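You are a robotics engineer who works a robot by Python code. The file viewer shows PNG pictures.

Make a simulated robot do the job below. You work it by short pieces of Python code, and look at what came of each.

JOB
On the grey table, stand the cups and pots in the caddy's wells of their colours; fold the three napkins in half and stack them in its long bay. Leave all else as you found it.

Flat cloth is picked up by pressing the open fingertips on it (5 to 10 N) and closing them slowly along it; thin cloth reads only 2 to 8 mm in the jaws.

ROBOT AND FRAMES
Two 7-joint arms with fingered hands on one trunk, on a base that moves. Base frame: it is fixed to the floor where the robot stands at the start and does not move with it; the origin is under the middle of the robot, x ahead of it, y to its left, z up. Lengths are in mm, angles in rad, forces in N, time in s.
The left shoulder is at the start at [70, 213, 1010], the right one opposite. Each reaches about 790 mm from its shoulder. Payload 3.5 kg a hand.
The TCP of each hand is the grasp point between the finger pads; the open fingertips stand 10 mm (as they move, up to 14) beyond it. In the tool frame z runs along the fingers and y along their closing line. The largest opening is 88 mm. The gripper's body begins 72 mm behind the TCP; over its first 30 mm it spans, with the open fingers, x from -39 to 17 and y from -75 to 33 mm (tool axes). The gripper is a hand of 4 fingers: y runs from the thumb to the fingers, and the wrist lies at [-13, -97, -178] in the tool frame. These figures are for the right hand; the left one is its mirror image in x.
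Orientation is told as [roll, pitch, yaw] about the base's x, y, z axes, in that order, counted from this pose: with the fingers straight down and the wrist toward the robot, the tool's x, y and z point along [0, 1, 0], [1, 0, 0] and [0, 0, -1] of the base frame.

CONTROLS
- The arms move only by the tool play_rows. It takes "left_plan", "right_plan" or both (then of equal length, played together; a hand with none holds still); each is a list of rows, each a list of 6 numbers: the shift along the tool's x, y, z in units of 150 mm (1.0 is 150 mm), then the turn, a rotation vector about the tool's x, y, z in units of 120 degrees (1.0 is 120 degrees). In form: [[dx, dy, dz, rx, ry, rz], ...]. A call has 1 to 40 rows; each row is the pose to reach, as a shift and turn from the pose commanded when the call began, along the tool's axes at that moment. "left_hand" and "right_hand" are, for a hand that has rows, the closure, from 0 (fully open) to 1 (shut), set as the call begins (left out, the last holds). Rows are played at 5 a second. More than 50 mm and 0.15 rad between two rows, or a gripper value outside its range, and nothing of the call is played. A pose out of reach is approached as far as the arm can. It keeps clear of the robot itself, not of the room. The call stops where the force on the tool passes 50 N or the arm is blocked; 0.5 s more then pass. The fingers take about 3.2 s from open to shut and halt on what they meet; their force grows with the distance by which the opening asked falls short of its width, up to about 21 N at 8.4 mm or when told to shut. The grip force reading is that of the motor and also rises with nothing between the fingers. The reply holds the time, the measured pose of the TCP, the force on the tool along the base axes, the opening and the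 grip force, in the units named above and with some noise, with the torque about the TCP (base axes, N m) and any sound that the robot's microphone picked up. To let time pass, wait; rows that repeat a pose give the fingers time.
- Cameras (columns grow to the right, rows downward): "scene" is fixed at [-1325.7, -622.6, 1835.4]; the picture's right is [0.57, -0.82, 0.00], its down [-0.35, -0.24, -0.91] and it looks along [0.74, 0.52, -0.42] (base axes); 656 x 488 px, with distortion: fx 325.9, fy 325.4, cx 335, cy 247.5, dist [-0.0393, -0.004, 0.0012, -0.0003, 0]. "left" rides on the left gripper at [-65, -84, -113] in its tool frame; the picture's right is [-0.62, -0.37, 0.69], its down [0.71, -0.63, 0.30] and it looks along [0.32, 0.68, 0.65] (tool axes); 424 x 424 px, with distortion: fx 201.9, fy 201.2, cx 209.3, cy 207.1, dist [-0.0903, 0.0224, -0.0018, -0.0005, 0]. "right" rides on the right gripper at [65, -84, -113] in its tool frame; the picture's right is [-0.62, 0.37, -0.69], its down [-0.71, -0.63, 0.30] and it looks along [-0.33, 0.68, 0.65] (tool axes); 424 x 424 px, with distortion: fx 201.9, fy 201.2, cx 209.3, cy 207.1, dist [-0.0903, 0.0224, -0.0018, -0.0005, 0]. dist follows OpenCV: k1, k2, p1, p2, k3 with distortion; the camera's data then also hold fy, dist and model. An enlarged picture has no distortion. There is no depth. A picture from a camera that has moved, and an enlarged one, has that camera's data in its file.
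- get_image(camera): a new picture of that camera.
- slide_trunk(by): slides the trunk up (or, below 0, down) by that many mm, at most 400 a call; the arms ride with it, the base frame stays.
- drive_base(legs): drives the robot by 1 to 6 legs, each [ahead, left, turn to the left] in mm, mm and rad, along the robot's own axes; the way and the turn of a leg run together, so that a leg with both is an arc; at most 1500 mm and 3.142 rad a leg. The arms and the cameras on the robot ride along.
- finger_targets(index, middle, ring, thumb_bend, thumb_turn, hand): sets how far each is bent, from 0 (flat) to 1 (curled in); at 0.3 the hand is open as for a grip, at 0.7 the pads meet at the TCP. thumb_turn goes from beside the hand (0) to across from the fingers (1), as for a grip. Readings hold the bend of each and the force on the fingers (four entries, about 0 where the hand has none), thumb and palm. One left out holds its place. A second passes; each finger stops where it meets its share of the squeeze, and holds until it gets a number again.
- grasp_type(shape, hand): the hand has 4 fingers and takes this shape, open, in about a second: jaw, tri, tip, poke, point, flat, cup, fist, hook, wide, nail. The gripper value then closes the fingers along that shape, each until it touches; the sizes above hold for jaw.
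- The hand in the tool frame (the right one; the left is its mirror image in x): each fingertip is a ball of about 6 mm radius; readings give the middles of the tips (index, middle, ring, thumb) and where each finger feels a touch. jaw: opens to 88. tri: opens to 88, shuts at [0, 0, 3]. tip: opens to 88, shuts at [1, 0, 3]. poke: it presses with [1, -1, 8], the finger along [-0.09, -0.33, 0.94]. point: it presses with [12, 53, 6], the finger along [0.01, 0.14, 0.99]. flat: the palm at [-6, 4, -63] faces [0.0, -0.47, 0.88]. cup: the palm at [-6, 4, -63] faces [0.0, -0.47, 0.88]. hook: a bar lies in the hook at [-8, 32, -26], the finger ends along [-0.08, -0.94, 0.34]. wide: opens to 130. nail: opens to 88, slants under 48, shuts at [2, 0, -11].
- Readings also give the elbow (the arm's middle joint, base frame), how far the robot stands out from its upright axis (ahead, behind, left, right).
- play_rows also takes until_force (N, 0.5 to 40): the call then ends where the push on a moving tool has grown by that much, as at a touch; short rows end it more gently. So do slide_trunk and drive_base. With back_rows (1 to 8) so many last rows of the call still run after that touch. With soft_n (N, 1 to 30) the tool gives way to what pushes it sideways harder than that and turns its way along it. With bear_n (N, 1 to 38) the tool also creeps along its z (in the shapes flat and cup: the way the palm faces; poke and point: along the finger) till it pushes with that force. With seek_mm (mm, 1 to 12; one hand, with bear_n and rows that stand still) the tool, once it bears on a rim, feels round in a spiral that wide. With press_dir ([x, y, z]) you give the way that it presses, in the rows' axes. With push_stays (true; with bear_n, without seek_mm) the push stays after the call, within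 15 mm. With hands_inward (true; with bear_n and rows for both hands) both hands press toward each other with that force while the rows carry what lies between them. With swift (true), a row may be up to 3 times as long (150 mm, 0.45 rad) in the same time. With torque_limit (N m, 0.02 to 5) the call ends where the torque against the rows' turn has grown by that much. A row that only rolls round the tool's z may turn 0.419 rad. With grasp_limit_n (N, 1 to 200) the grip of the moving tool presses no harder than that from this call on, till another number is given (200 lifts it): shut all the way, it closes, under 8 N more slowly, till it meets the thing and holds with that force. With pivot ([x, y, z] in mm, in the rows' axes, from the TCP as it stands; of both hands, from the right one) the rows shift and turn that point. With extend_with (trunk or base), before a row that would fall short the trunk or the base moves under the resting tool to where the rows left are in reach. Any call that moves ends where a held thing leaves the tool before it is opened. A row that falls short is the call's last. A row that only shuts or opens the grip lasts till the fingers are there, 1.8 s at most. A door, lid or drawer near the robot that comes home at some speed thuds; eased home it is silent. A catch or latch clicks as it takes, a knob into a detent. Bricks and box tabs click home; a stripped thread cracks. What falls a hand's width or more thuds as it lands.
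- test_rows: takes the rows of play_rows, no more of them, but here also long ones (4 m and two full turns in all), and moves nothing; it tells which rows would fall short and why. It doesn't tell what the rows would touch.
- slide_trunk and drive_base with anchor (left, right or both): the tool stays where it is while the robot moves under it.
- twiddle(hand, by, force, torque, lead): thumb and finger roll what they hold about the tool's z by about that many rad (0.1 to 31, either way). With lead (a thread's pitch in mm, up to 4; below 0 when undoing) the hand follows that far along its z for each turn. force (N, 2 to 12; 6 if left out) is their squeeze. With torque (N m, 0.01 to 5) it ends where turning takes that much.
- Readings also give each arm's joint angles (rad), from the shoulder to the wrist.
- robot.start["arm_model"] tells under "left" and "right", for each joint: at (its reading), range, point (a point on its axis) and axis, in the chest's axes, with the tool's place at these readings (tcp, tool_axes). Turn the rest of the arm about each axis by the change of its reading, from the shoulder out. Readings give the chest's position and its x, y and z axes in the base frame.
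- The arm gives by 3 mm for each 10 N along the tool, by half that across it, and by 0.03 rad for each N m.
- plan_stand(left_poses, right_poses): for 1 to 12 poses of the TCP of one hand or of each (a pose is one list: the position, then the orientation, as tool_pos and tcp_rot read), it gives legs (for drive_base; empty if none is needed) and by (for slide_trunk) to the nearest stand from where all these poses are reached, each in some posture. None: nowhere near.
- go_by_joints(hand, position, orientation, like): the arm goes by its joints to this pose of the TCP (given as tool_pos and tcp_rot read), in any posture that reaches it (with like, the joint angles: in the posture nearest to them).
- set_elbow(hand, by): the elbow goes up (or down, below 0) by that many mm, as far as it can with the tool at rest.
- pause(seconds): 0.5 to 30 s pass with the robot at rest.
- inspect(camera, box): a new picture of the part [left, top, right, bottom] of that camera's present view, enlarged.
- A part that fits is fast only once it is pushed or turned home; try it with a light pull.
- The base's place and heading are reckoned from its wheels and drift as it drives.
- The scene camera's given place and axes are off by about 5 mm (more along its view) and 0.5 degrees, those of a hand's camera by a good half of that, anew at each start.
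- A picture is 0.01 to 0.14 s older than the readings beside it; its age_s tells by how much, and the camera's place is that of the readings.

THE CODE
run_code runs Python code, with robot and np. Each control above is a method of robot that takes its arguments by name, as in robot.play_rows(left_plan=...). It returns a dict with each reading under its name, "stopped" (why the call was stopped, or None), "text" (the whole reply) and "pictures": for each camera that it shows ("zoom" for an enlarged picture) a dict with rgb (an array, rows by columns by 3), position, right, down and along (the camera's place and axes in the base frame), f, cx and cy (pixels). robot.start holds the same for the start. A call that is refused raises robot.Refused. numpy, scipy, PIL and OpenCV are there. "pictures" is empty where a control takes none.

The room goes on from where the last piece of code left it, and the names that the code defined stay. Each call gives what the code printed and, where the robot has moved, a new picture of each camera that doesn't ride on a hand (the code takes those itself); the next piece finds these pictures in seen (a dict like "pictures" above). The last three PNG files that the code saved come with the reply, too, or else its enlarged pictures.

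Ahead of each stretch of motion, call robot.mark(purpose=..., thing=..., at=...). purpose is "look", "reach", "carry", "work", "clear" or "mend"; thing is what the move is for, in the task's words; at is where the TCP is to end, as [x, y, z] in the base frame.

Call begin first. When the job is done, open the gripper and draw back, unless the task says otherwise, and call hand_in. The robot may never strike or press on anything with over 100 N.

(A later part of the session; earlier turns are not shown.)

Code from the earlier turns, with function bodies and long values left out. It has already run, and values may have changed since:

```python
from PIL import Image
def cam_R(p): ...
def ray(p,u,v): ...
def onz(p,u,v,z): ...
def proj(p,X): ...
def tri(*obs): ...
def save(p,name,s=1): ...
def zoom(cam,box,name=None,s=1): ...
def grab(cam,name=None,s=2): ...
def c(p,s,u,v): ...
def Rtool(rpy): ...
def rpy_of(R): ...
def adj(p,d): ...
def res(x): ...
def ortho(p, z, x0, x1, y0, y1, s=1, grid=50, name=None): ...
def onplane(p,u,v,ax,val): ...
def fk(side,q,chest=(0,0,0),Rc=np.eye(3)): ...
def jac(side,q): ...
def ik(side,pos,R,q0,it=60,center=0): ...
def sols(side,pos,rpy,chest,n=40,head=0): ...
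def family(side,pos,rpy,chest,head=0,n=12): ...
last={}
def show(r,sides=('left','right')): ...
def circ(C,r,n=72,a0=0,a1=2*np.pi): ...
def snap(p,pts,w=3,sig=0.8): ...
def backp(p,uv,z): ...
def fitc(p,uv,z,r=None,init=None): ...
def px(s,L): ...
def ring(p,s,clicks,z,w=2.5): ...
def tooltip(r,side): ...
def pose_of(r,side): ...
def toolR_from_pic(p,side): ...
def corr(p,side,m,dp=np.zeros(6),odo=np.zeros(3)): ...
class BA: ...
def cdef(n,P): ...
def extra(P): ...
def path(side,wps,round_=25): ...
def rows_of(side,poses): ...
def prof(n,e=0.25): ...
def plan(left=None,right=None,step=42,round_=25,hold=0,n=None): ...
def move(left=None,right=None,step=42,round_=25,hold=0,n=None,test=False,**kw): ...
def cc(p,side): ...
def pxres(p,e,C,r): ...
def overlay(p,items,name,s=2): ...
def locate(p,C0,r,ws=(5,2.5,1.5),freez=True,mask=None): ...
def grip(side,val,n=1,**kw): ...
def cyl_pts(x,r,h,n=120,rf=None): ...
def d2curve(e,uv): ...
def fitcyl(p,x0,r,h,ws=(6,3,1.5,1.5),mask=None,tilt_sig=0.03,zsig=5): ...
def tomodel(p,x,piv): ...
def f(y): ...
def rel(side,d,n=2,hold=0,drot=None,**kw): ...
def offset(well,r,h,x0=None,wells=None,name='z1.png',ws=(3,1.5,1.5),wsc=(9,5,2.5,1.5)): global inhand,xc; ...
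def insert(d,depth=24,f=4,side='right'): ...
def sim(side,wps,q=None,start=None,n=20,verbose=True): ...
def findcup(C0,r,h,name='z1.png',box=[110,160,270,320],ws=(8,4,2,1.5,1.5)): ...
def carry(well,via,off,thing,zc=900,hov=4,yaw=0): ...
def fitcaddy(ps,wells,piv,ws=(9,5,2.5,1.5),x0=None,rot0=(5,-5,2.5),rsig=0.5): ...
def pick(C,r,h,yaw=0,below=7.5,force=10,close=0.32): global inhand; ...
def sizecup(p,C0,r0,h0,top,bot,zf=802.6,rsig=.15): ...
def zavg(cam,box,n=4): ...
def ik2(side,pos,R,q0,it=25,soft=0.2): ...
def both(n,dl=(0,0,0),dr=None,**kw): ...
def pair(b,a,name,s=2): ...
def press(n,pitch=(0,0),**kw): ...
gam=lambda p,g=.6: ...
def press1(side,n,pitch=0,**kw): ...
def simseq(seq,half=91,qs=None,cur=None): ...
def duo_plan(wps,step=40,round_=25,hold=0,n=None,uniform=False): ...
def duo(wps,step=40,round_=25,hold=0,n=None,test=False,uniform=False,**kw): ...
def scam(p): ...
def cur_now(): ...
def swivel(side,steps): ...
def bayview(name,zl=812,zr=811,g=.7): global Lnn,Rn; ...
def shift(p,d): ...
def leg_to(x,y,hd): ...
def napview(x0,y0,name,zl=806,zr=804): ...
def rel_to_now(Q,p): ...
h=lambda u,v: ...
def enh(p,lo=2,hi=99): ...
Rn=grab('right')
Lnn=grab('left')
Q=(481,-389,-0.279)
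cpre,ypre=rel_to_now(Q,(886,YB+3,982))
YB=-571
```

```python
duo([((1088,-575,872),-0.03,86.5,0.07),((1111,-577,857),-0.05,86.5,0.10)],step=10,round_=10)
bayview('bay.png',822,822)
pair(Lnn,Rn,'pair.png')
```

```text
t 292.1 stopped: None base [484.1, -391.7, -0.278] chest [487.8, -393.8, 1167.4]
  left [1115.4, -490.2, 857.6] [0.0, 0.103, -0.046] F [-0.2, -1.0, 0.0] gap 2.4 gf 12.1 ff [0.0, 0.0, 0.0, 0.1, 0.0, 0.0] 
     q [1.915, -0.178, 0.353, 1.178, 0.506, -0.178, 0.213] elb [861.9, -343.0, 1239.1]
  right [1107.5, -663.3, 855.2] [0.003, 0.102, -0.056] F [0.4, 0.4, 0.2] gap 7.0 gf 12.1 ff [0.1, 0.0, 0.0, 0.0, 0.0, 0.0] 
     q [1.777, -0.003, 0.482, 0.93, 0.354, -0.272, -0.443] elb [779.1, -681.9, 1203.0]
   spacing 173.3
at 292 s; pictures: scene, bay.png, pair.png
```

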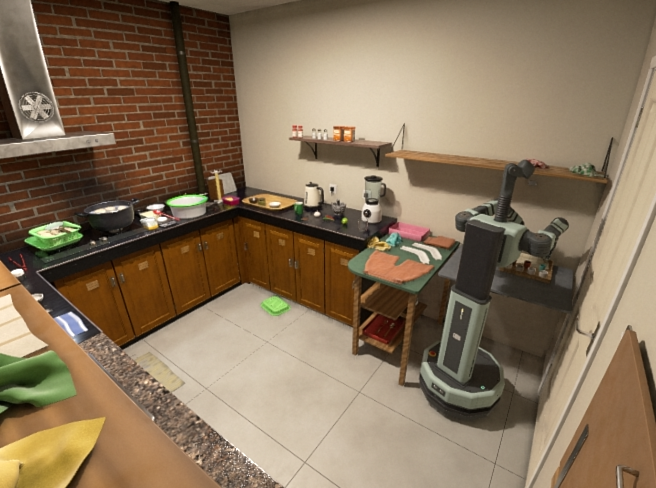

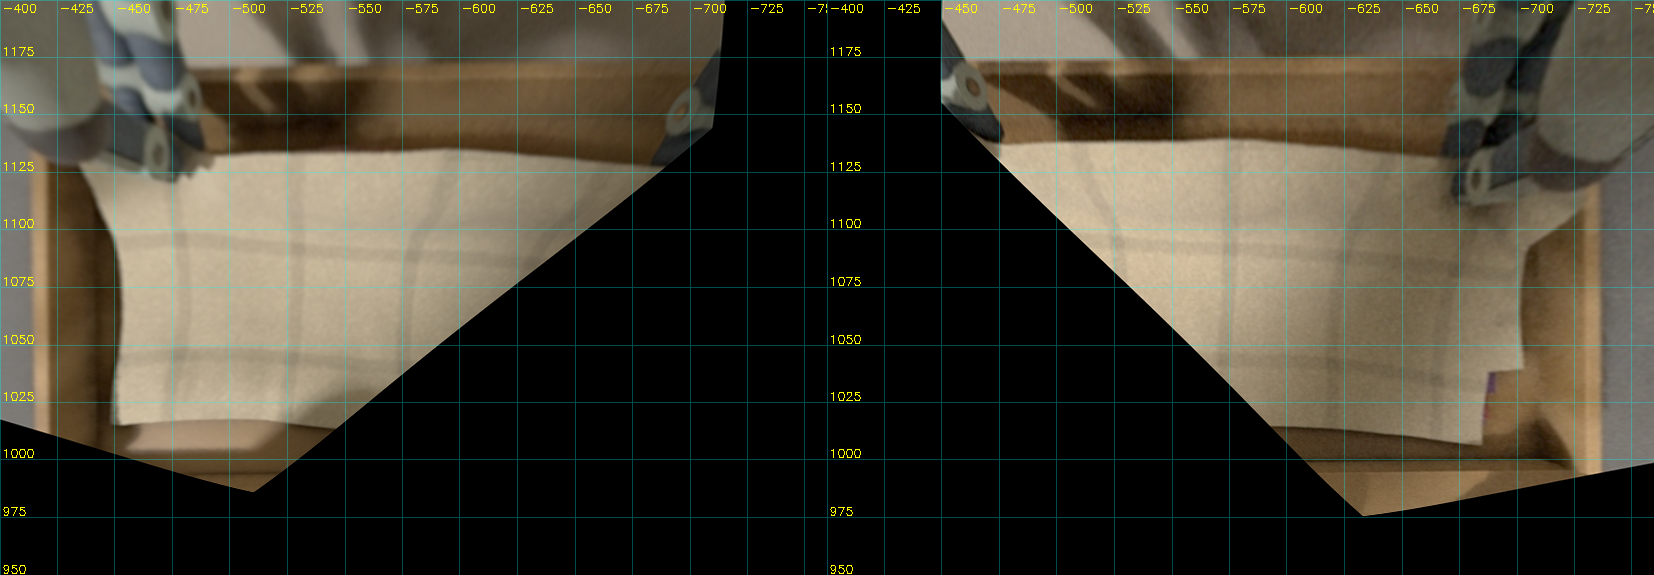

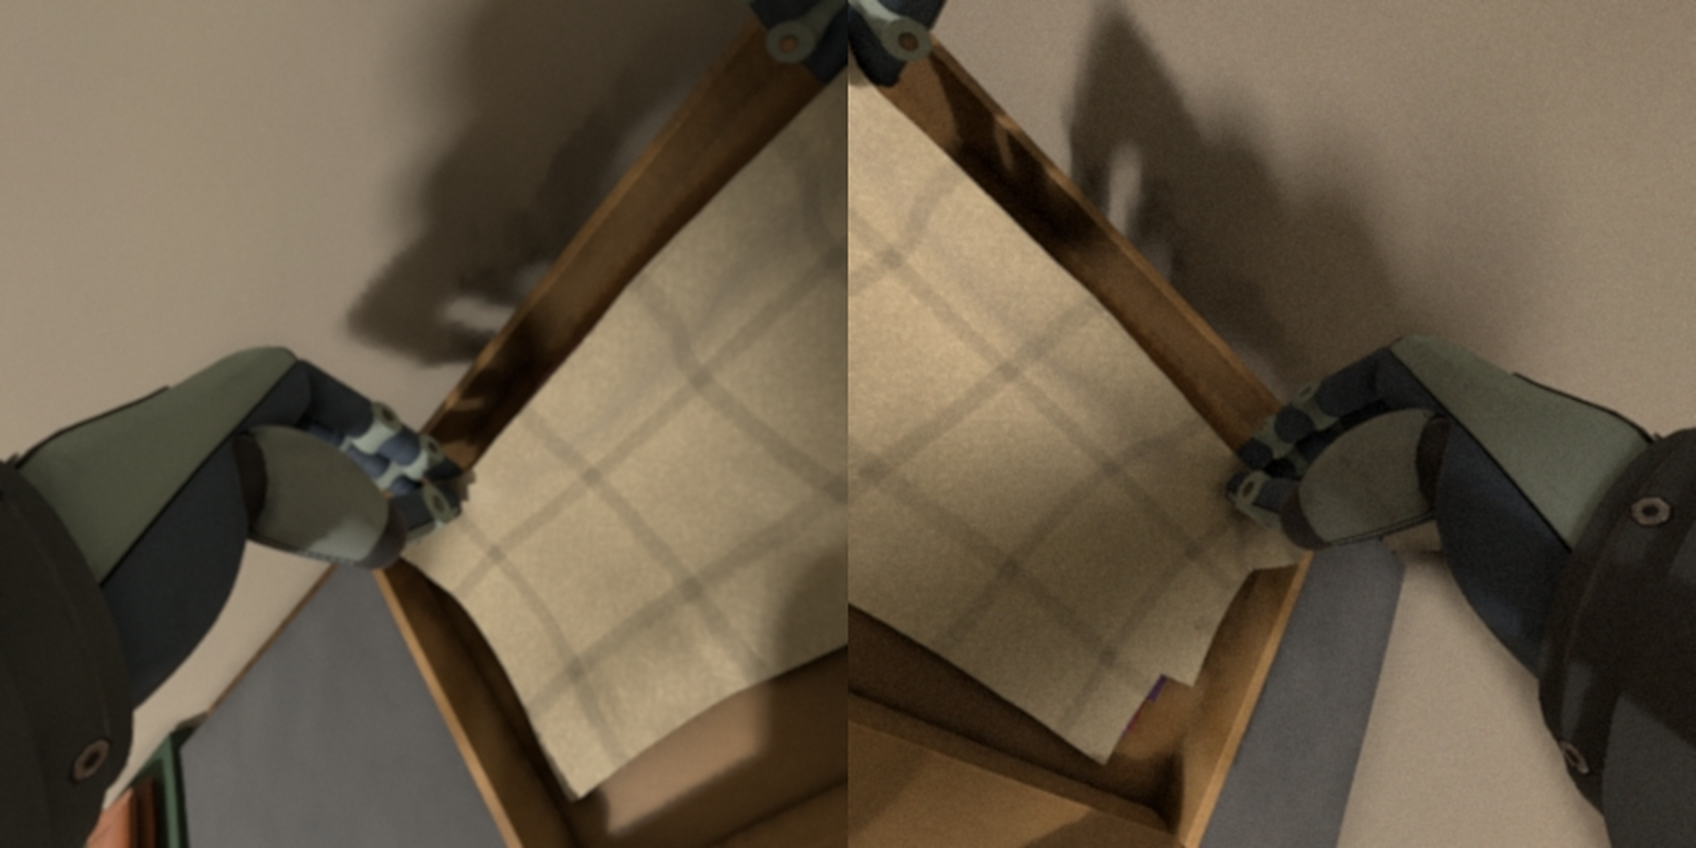

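```python
z1=zavg('left',[324,0,424,100],n=8); z2=zavg('right',[150,190,250,290],n=8); z3=zavg('right',[110,260,240,390],n=8); z4=zavg('left',[220,290,330,410],n=8)
Image.fromarray(np.hstack([enh(z1),enh(z2)])).resize((1696,848),Image.LANCZOS).save('zr.png')
Image.fromarray(np.hstack([enh(z4),enh(z3)])).resize((1696,848),Image.LANCZOS).save('zl.png')
print(last['right_fingertips'],last['left_fingertips'],last['right_bend'])
```

```text
[[3.7, 6.1, 2.3], [-8.9, 7.2, 3.1], [-23.2, 3.1, -0.9], [0.6, -6.4, 1.4]] [[-5.9, 4.0, 4.0], [10.4, 5.2, 1.8], [23.4, -0.9, -1.1], [0.1, -4.5, 1.2]] [0.7, 0.7, 0.71, 0.67, 1.0]
at 292 s; pictures: zr.png, zl.png
```

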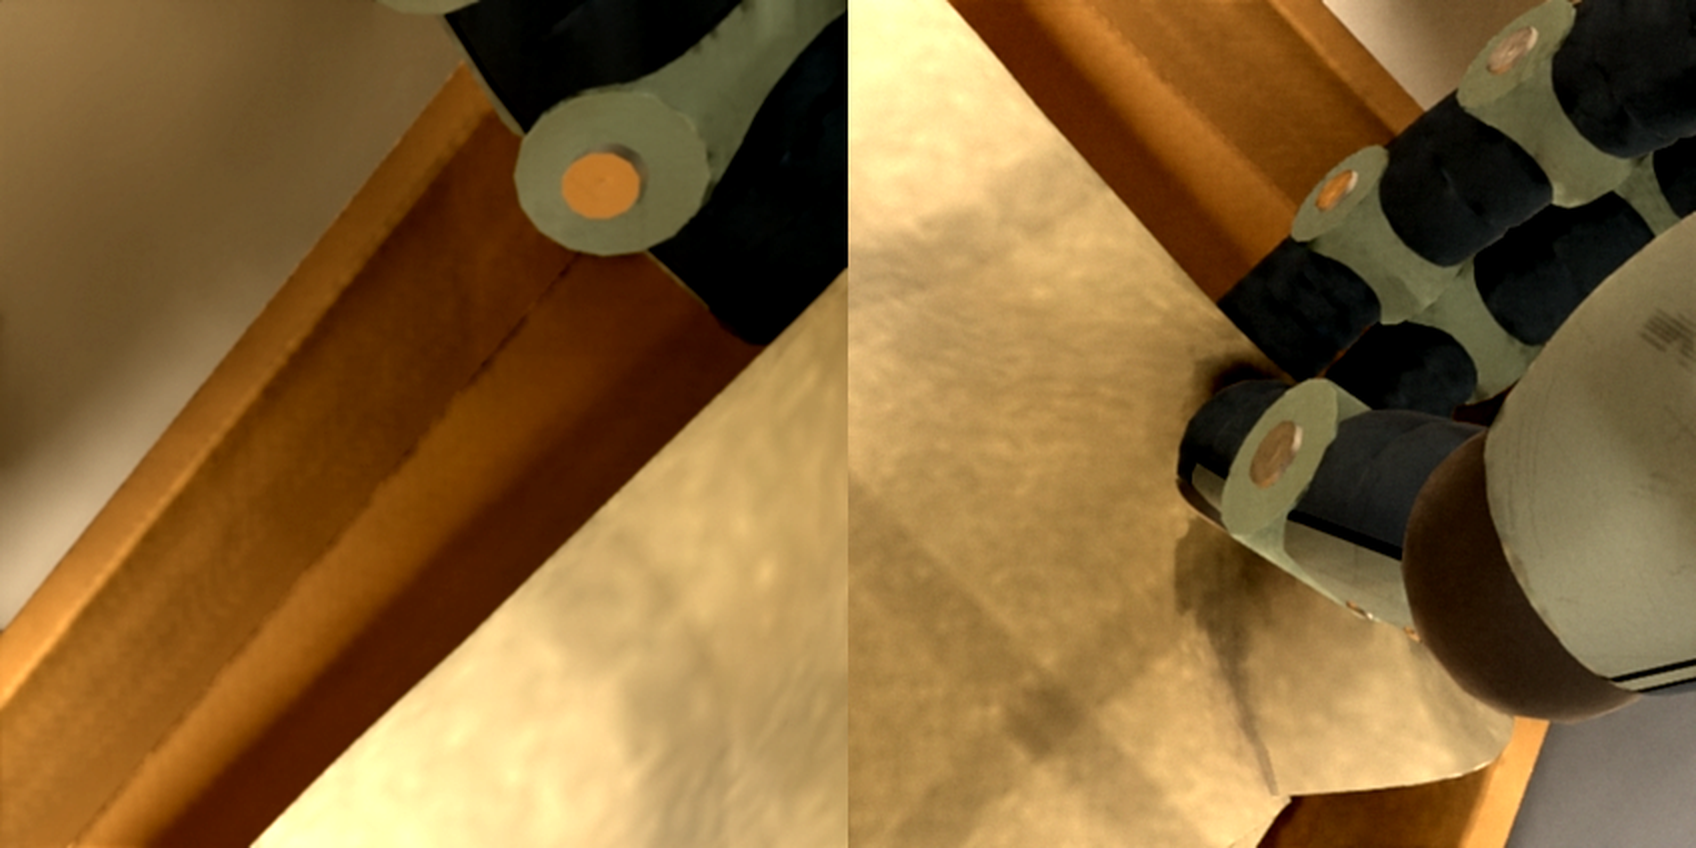

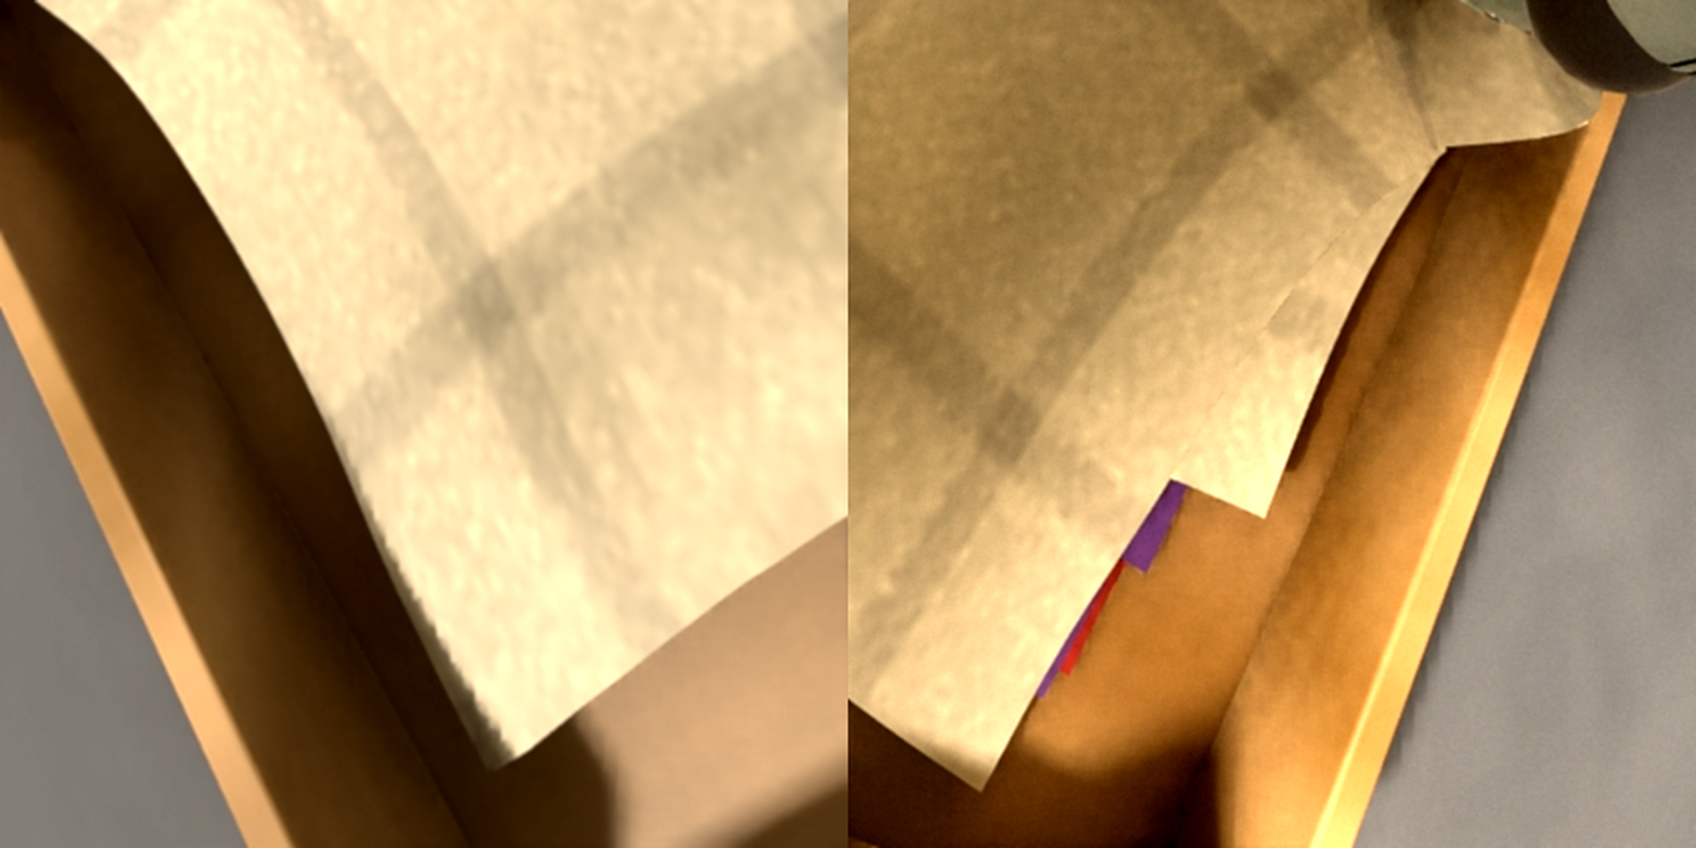

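```python
robot.mark(purpose='mend',thing='cream napkin (even its right corners)',at=[1107,-663,856])
grip('right',0.68,3)
bayview('bay.png',822,822)
z1=zavg('left',[324,0,424,100],n=8); z2=zavg('right',[130,190,270,330],n=8)
Image.fromarray(np.hstack([enh(z1),enh(z2)])).resize((1696,848),Image.LANCZOS).save('zr.png')
```

```text
t 293.7 stopped: None base [484.1, -391.7, -0.278] chest [487.8, -393.9, 1167.4]
  right [1107.6, -663.6, 855.2] [0.003, 0.102, -0.056] F [0.3, 0.3, -0.1] gap 26.4 gf 0.1 ff [0.0, 0.0, 0.1, 0.0, 0.0, 0.0] 
     q [1.777, -0.003, 0.482, 0.93, 0.354, -0.272, -0.443] elb [779.2, -683.1, 1202.9]
     tips [[5.9, 19.9, 3.8], [-8.7, 20.4, 3.9], [-23.2, 20.5, 0.4], [-0.2, -20.8, 3.0]]
at 294 s; pictures: scene, bay.png, zr.png
```

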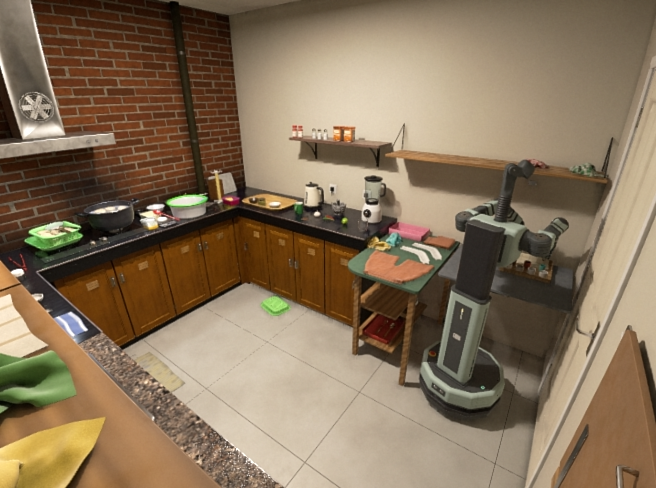

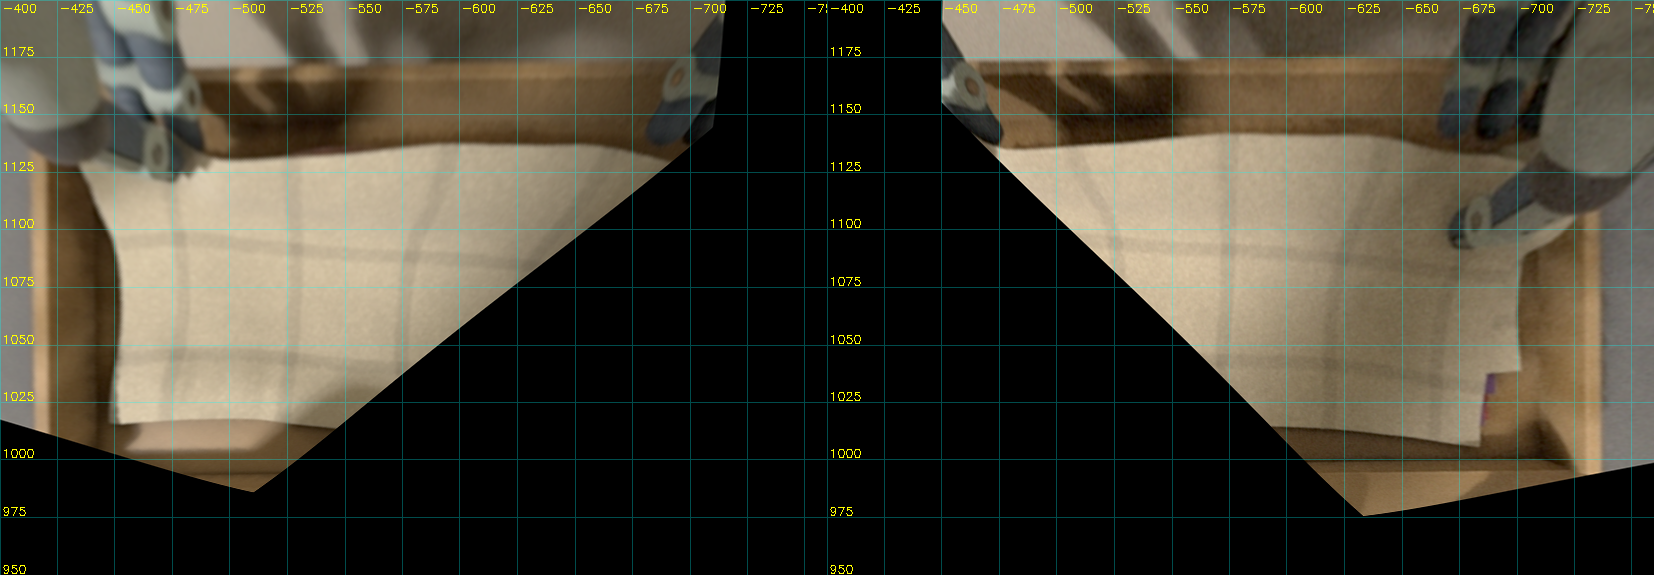

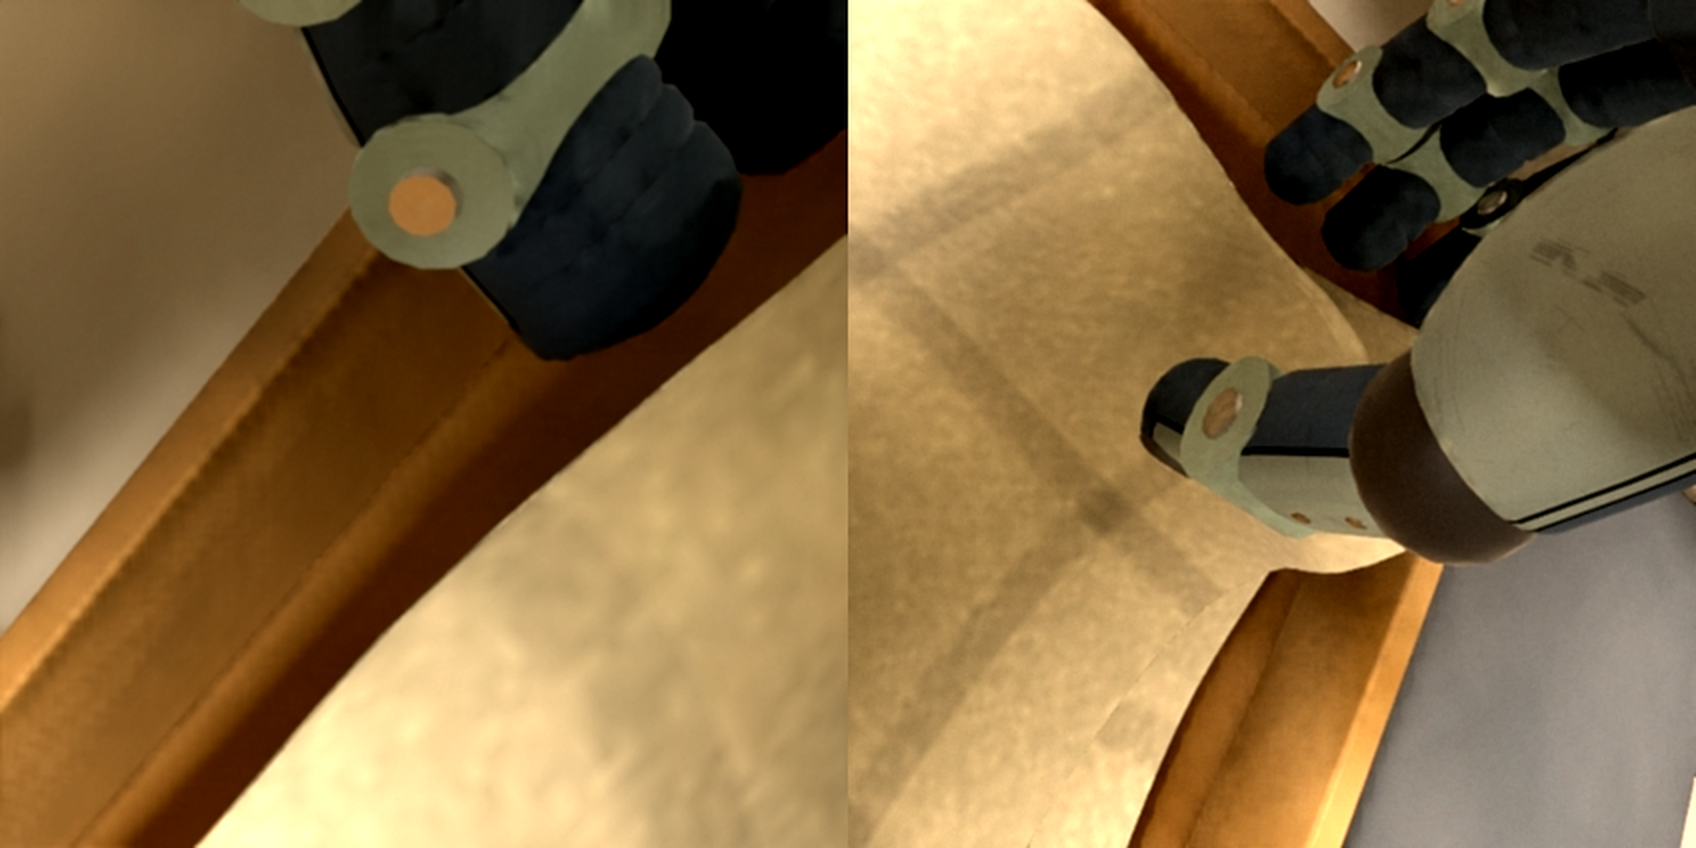

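```python
rel('right',(1,2,-1),n=5,right_hand=1.0,grasp_limit_n=10)
print(last['right_fingertips'])
bayview('bay.png',822,822)
z1=zavg('left',[324,0,424,100],n=8); z2=zavg('right',[130,190,270,330],n=8)
Image.fromarray(np.hstack([enh(z1),enh(z2)])).resize((1696,848),Image.LANCZOS).save('zr.png')
```

```text
t 296.4 stopped: None base [484.1, -391.7, -0.278] chest [487.8, -393.9, 1167.4]
  right [1109.1, -661.8, 854.3] [0.003, 0.102, -0.056] F [0.0, -0.2, 0.6] gap 0.0 gf 10.4 ff [0.0, 0.0, 0.0, 0.1, 0.1, 0.0] 
     q [1.768, -0.012, 0.482, 0.916, 0.354, -0.278, -0.443] elb [780.0, -680.1, 1200.0]
[[1.5, 2.7, 3.1], [-11.1, 0.1, 5.5], [-22.9, -1.1, 1.0], [-0.9, -6.9, 4.1]]
at 296 s; pictures: scene, bay.png, zr.png
```

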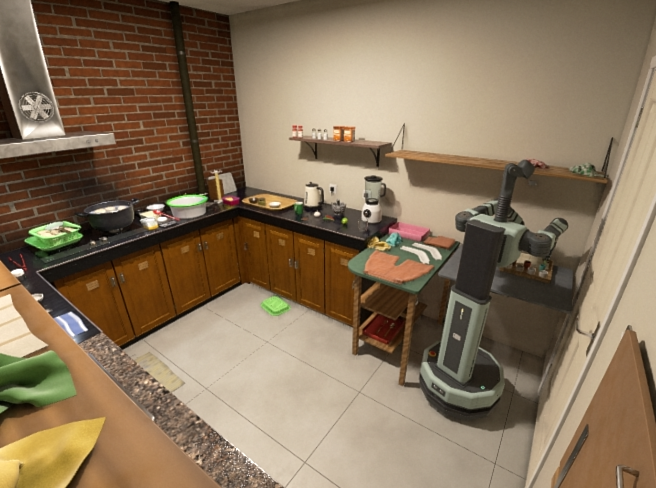

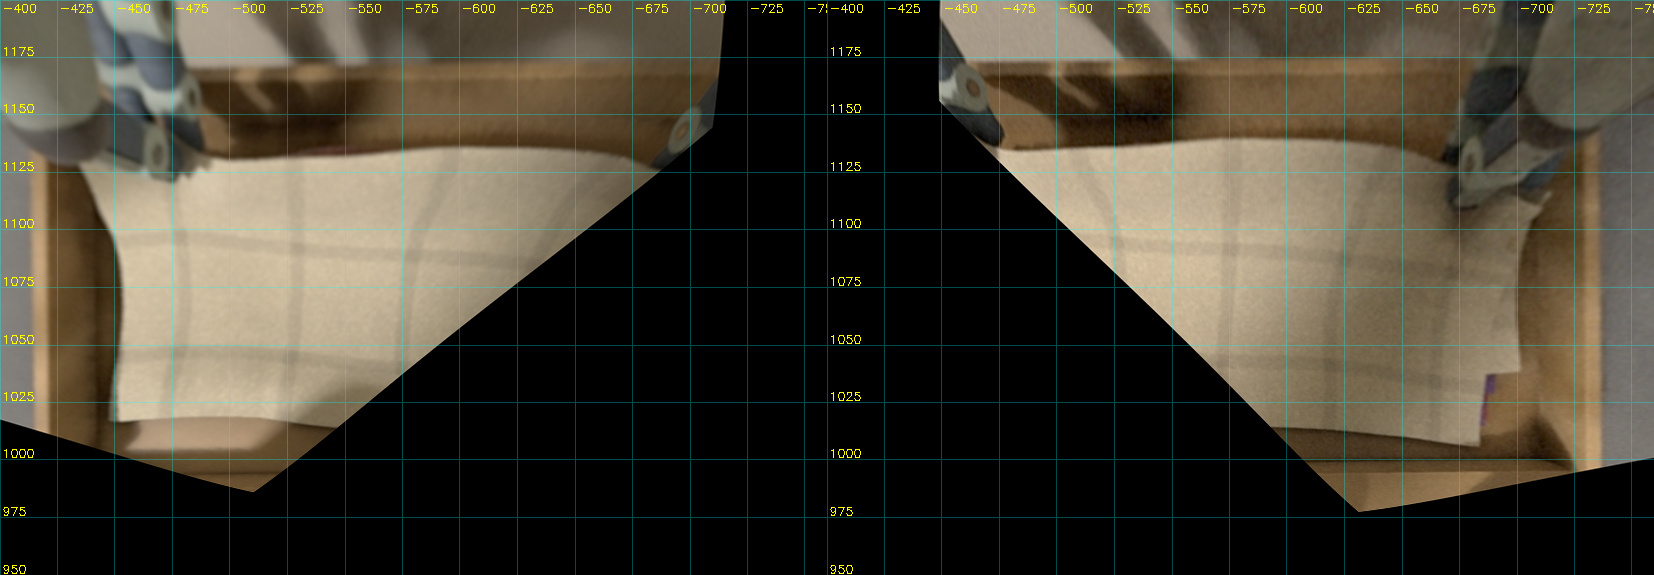

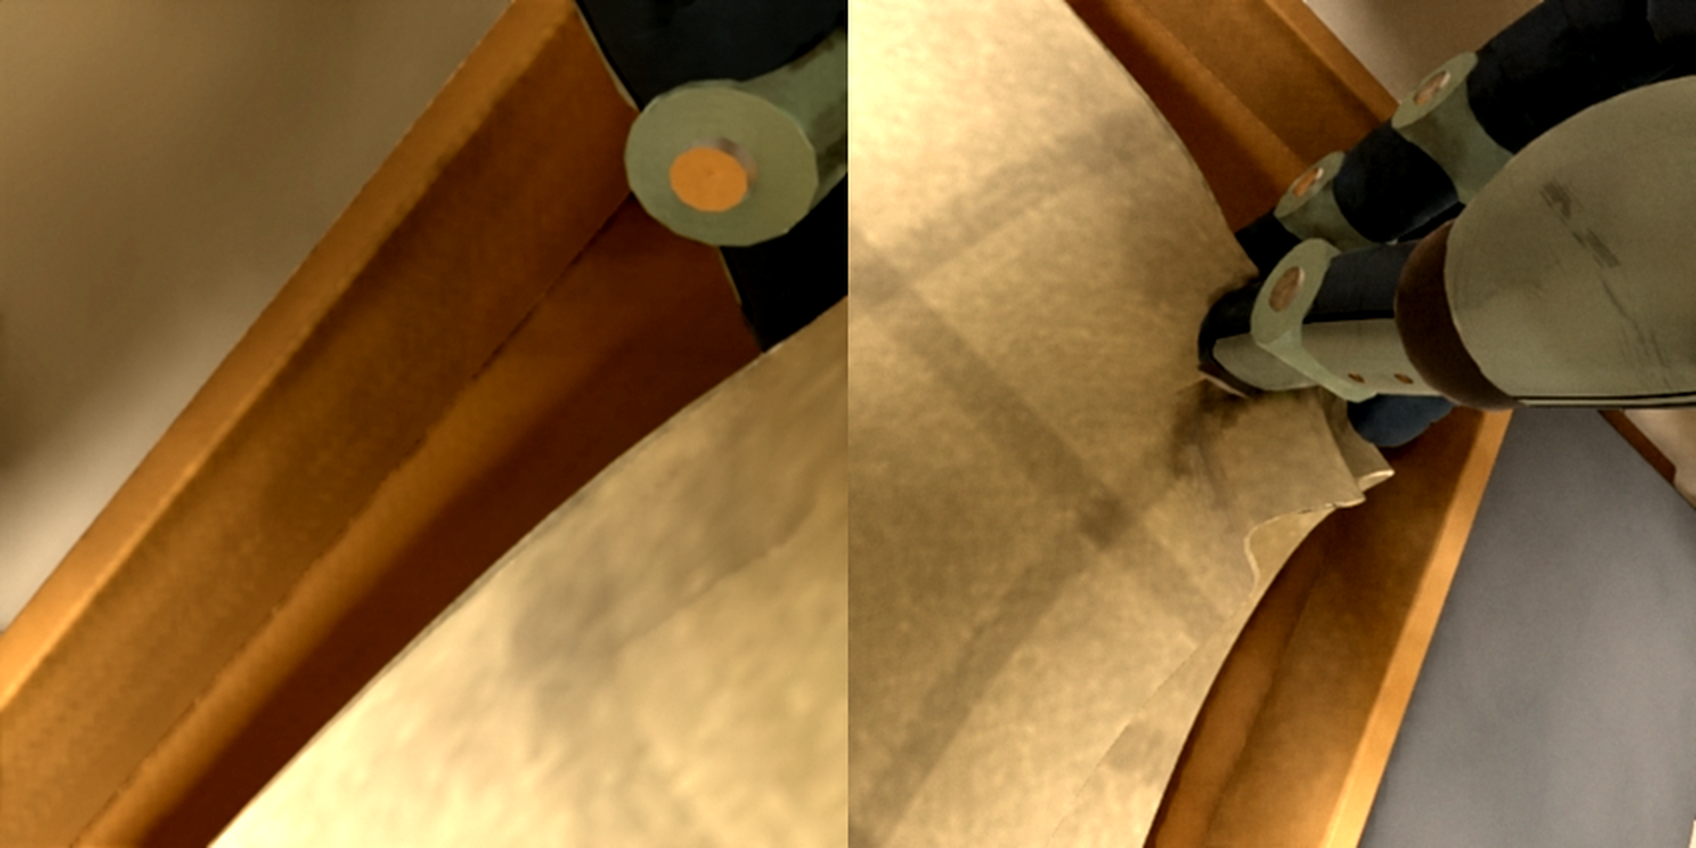

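```python
robot.mark(purpose='mend',thing='cream napkin (even its right corners)',at=[1132,-660,858])
move(right=[((1121,-661,857),(0,0.04,-0.02))],n=5)
print(last['right_fingertips'])
bayview('bay.png',822,822)
z1=zavg('right',[110,260,240,390],n=8); z2=zavg('right',[130,190,270,330],n=8)
Image.fromarray(np.hstack([enh(z1),enh(z2)])).resize((1696,848),Image.LANCZOS).save('zr.png')
```

```text
t 297.8 stopped: None base [484.1, -391.7, -0.278] chest [487.8, -393.9, 1167.4]
  right [1120.5, -660.6, 856.5] [-0.004, 0.04, -0.019] F [-0.4, -0.2, 0.1] gap 0.0 gf 10.3 ff [0.1, 0.0, 0.0, 0.2, 0.0, 0.0] 
     q [1.761, -0.007, 0.476, 0.913, 0.307, -0.227, -0.469] elb [779.0, -682.0, 1197.7]
[[1.5, 2.7, 3.1], [-11.1, 0.1, 5.5], [-22.9, -1.1, 1.0], [-1.8, -7.3, 4.1]]
at 298 s; pictures: scene, bay.png, zr.png
```

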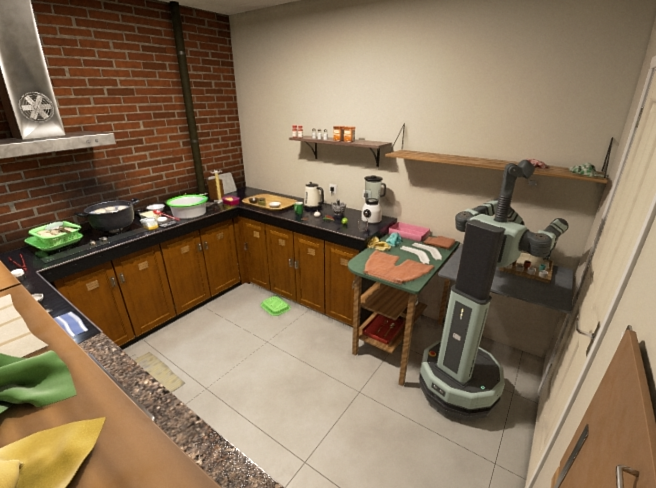

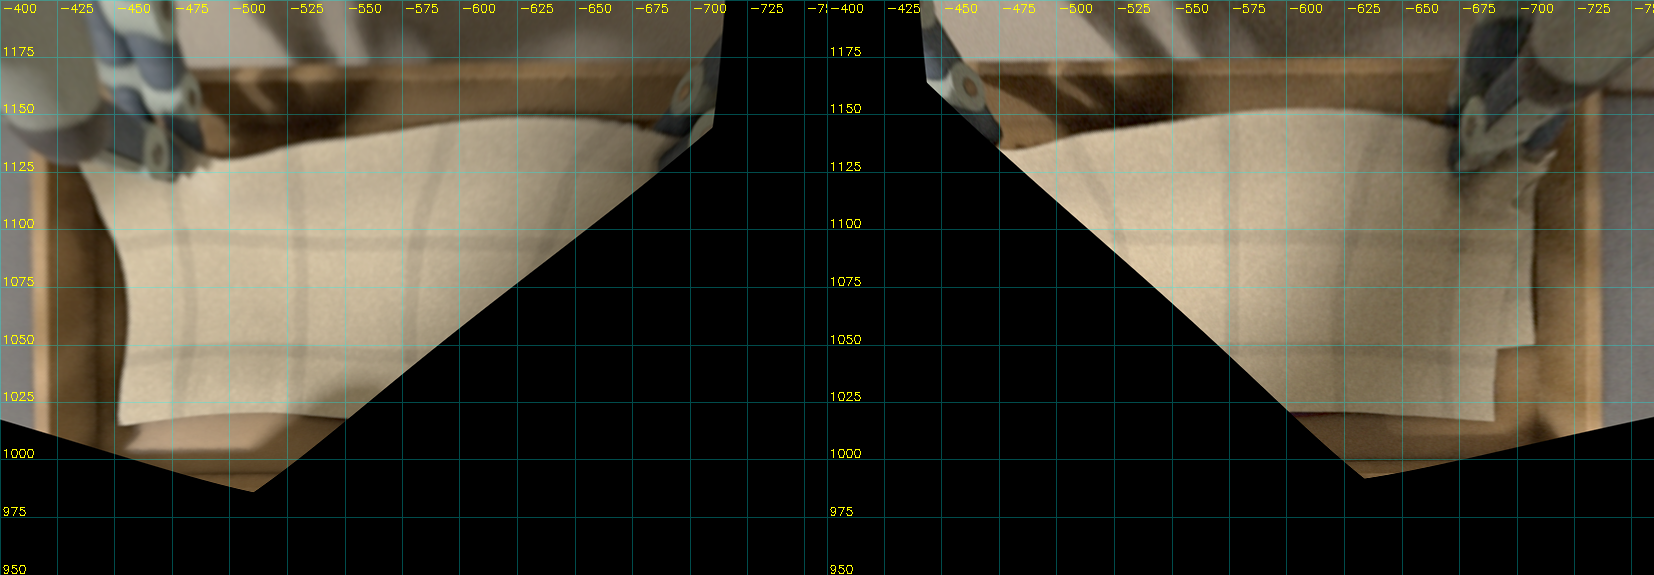

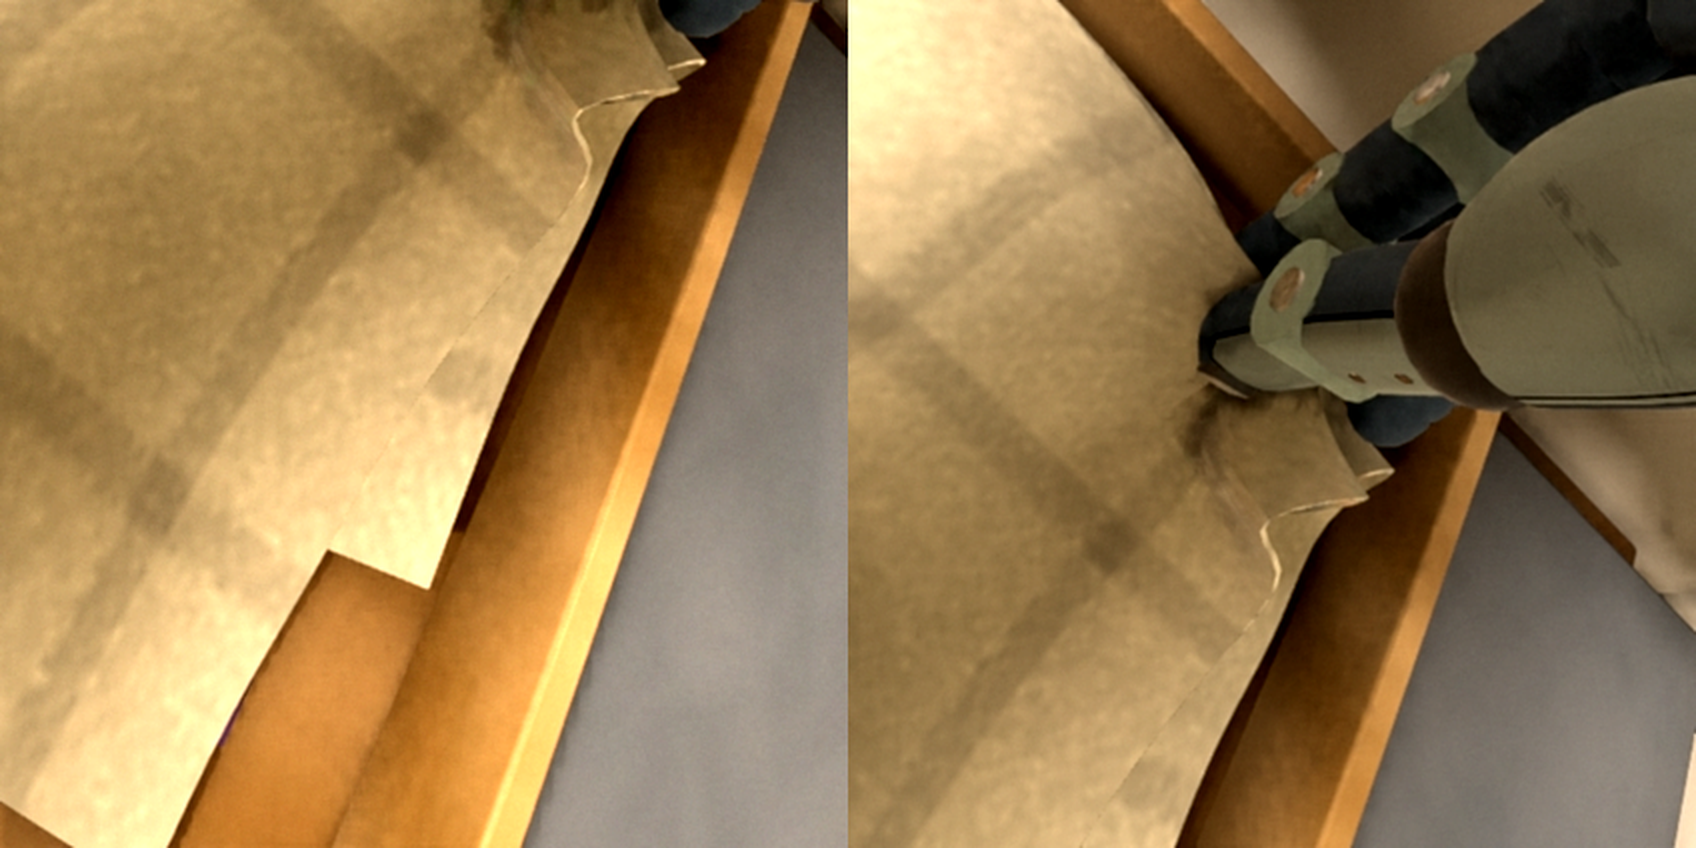

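```python
zc=cc(z1,'right')
for nm,u,v,zs in (('bottom corner',430,588,(811,816,821)),('junction',328,550,(816,821)),('bottom edge far',520,350,(815,825)),('top edge far',430,385,(821,826)),('wall base',395,690,(809,)),('wall base2',335,840,(809,)),('wall top inner',490,830,(834,)),('wall top inner2',640,400,(834,)),('purple',228,735,(817,))):
    print(nm,[onz(*c(zc,2,u,v),z).round(1) for z in zs])
rc=cc(Rn,'right'); 
for k in range(4):
    p0,Rm0=pose_of(last,'right'); print(p0+Rm0@np.array(last['right_fingertips'][k]))
print([k for k in robot.start.keys()])
```

```text
bottom corner [array([1051.3, -716.4,  811. ]), array([1050.9, -712.6,  816. ]), array([1050.6, -708.8,  821. ])]
junction [array([1048.6, -695.7,  816. ]), array([1048.3, -692.5,  821. ])]
bottom edge far [array([1080.6, -711. ,  815. ]), array([1078.1, -703.6,  825. ])]
top edge far [array([1068.9, -695.4,  821. ]), array([1068. , -692.1,  826. ])]
wall base [array([1040.3, -719.3,  809. ])]
wall base2 [array([1025.2, -720. ,  809. ])]
wall top inner [array([1034. , -720.5,  834. ])]
wall top inner2 [array([1080.1, -719.3,  834. ])]
purple [array([1029.5, -694. ,  817. ])]
[1123.1  -659.16  853.29]
[1120.17 -671.72  851.04]
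[1118.93 -683.48  855.64]
[1113.01 -662.27  852.7 ]
['stopped', 'text', 'clock', 'left_tool_pos', 'left_tcp_rot', 'left_contact_force', 'left_ft_torque', 'left_finger_gap', 'left_gripper_force', 'left_shape', 'left_bend', 'left_finger forces', 'left_fingertips', 'left_joint angles', 'left_elbow', 'right_tool_pos', 'right_tcp_rot', 'right_contact_force', 'right_ft_torque', 'right_finger_gap', 'right_gripper_force', 'right_shape', 'right_bend', 'right_finger forces', 'right_fingertips', 'right_joint angles', 'right_elbow', 'trunk travel left (down, up)', 'robot x, y, heading', 'stands out', 'chest position', 'chest axes', 'pictures', 'arm_model']
at 298 s; pictures: none, as the robot has not moved
```

```python
robot.mark(purpose='mend',thing='cream napkin (draw the lower corner forward)',at=[1040,-681,822])
grip('right',0.68,2)
move(right=[((1119,-662,886),(0,0.04,-0.02)),((1075,-670,890),(0,0.12,0)),((1042,-678,872),(0,0.2,0))],step=24,round_=15)
r=show(robot.finger_targets(index=1.0,middle=1.0,ring=0.55,thumb_bend=0.3,thumb_turn=0.0,hand='right'),['right'])
print(last['right_fingertips'],last['right_bend'])
bayview('bay.png',818,818)
pair(gam(Lnn),gam(Rn),'pair.png')
```

```text
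t 299.2 stopped: None base [484.1, -391.7, -0.278] chest [487.9, -393.8, 1167.4]
  right [1120.5, -660.5, 856.6] [-0.004, 0.04, -0.021] F [-0.1, 0.0, -0.1] gap 29.3 gf 0.1 ff [0.1, 0.1, 0.1, 0.0, 0.0, 0.0] 
     q [1.761, -0.007, 0.478, 0.913, 0.307, -0.225, -0.469] elb [779.0, -682.0, 1197.7]
     tips [[5.3, 20.4, 2.8], [-8.7, 19.9, 2.6], [-22.7, 20.2, 0.5], [0.3, -20.9, 2.5]]
t 300.8 stopped: None base [484.1, -391.7, -0.278] chest [487.7, -394.0, 1167.8]
  right [1040.7, -678.7, 872.2] [0.002, 0.204, 0.003] F [0.3, -0.1, -0.1] gap 29.3 gf 0.1 ff [0.1, 0.1, 0.0, 0.0, 0.0, 0.0] 
     q [1.96, 0.136, 0.489, 1.297, 0.375, -0.23, -0.494] elb [756.1, -718.9, 1255.9]
t 302.1 stopped: None base [484.1, -391.7, -0.278] chest [487.6, -394.0, 1167.8]
  right [1041.5, -678.6, 872.3] [0.002, 0.204, 0.003] F [-0.1, -0.3, 0.2] gap 36.0 gf 0.1 ff [0.0, 0.0, 0.0, 0.0, 0.0, 0.0] 
     q [1.958, 0.134, 0.489, 1.293, 0.375, -0.232, -0.494] elb [756.1, -718.1, 1255.9]
[[5.6, 0.7, -2.2], [-9.4, 2.6, -5.3], [-23.0, 22.3, 0.3], [12.8, -48.6, 0.9]] [0.73, 0.74, 0.55, 0.33, 0.87]
at 302 s; pictures: scene, bay.png, pair.png
```

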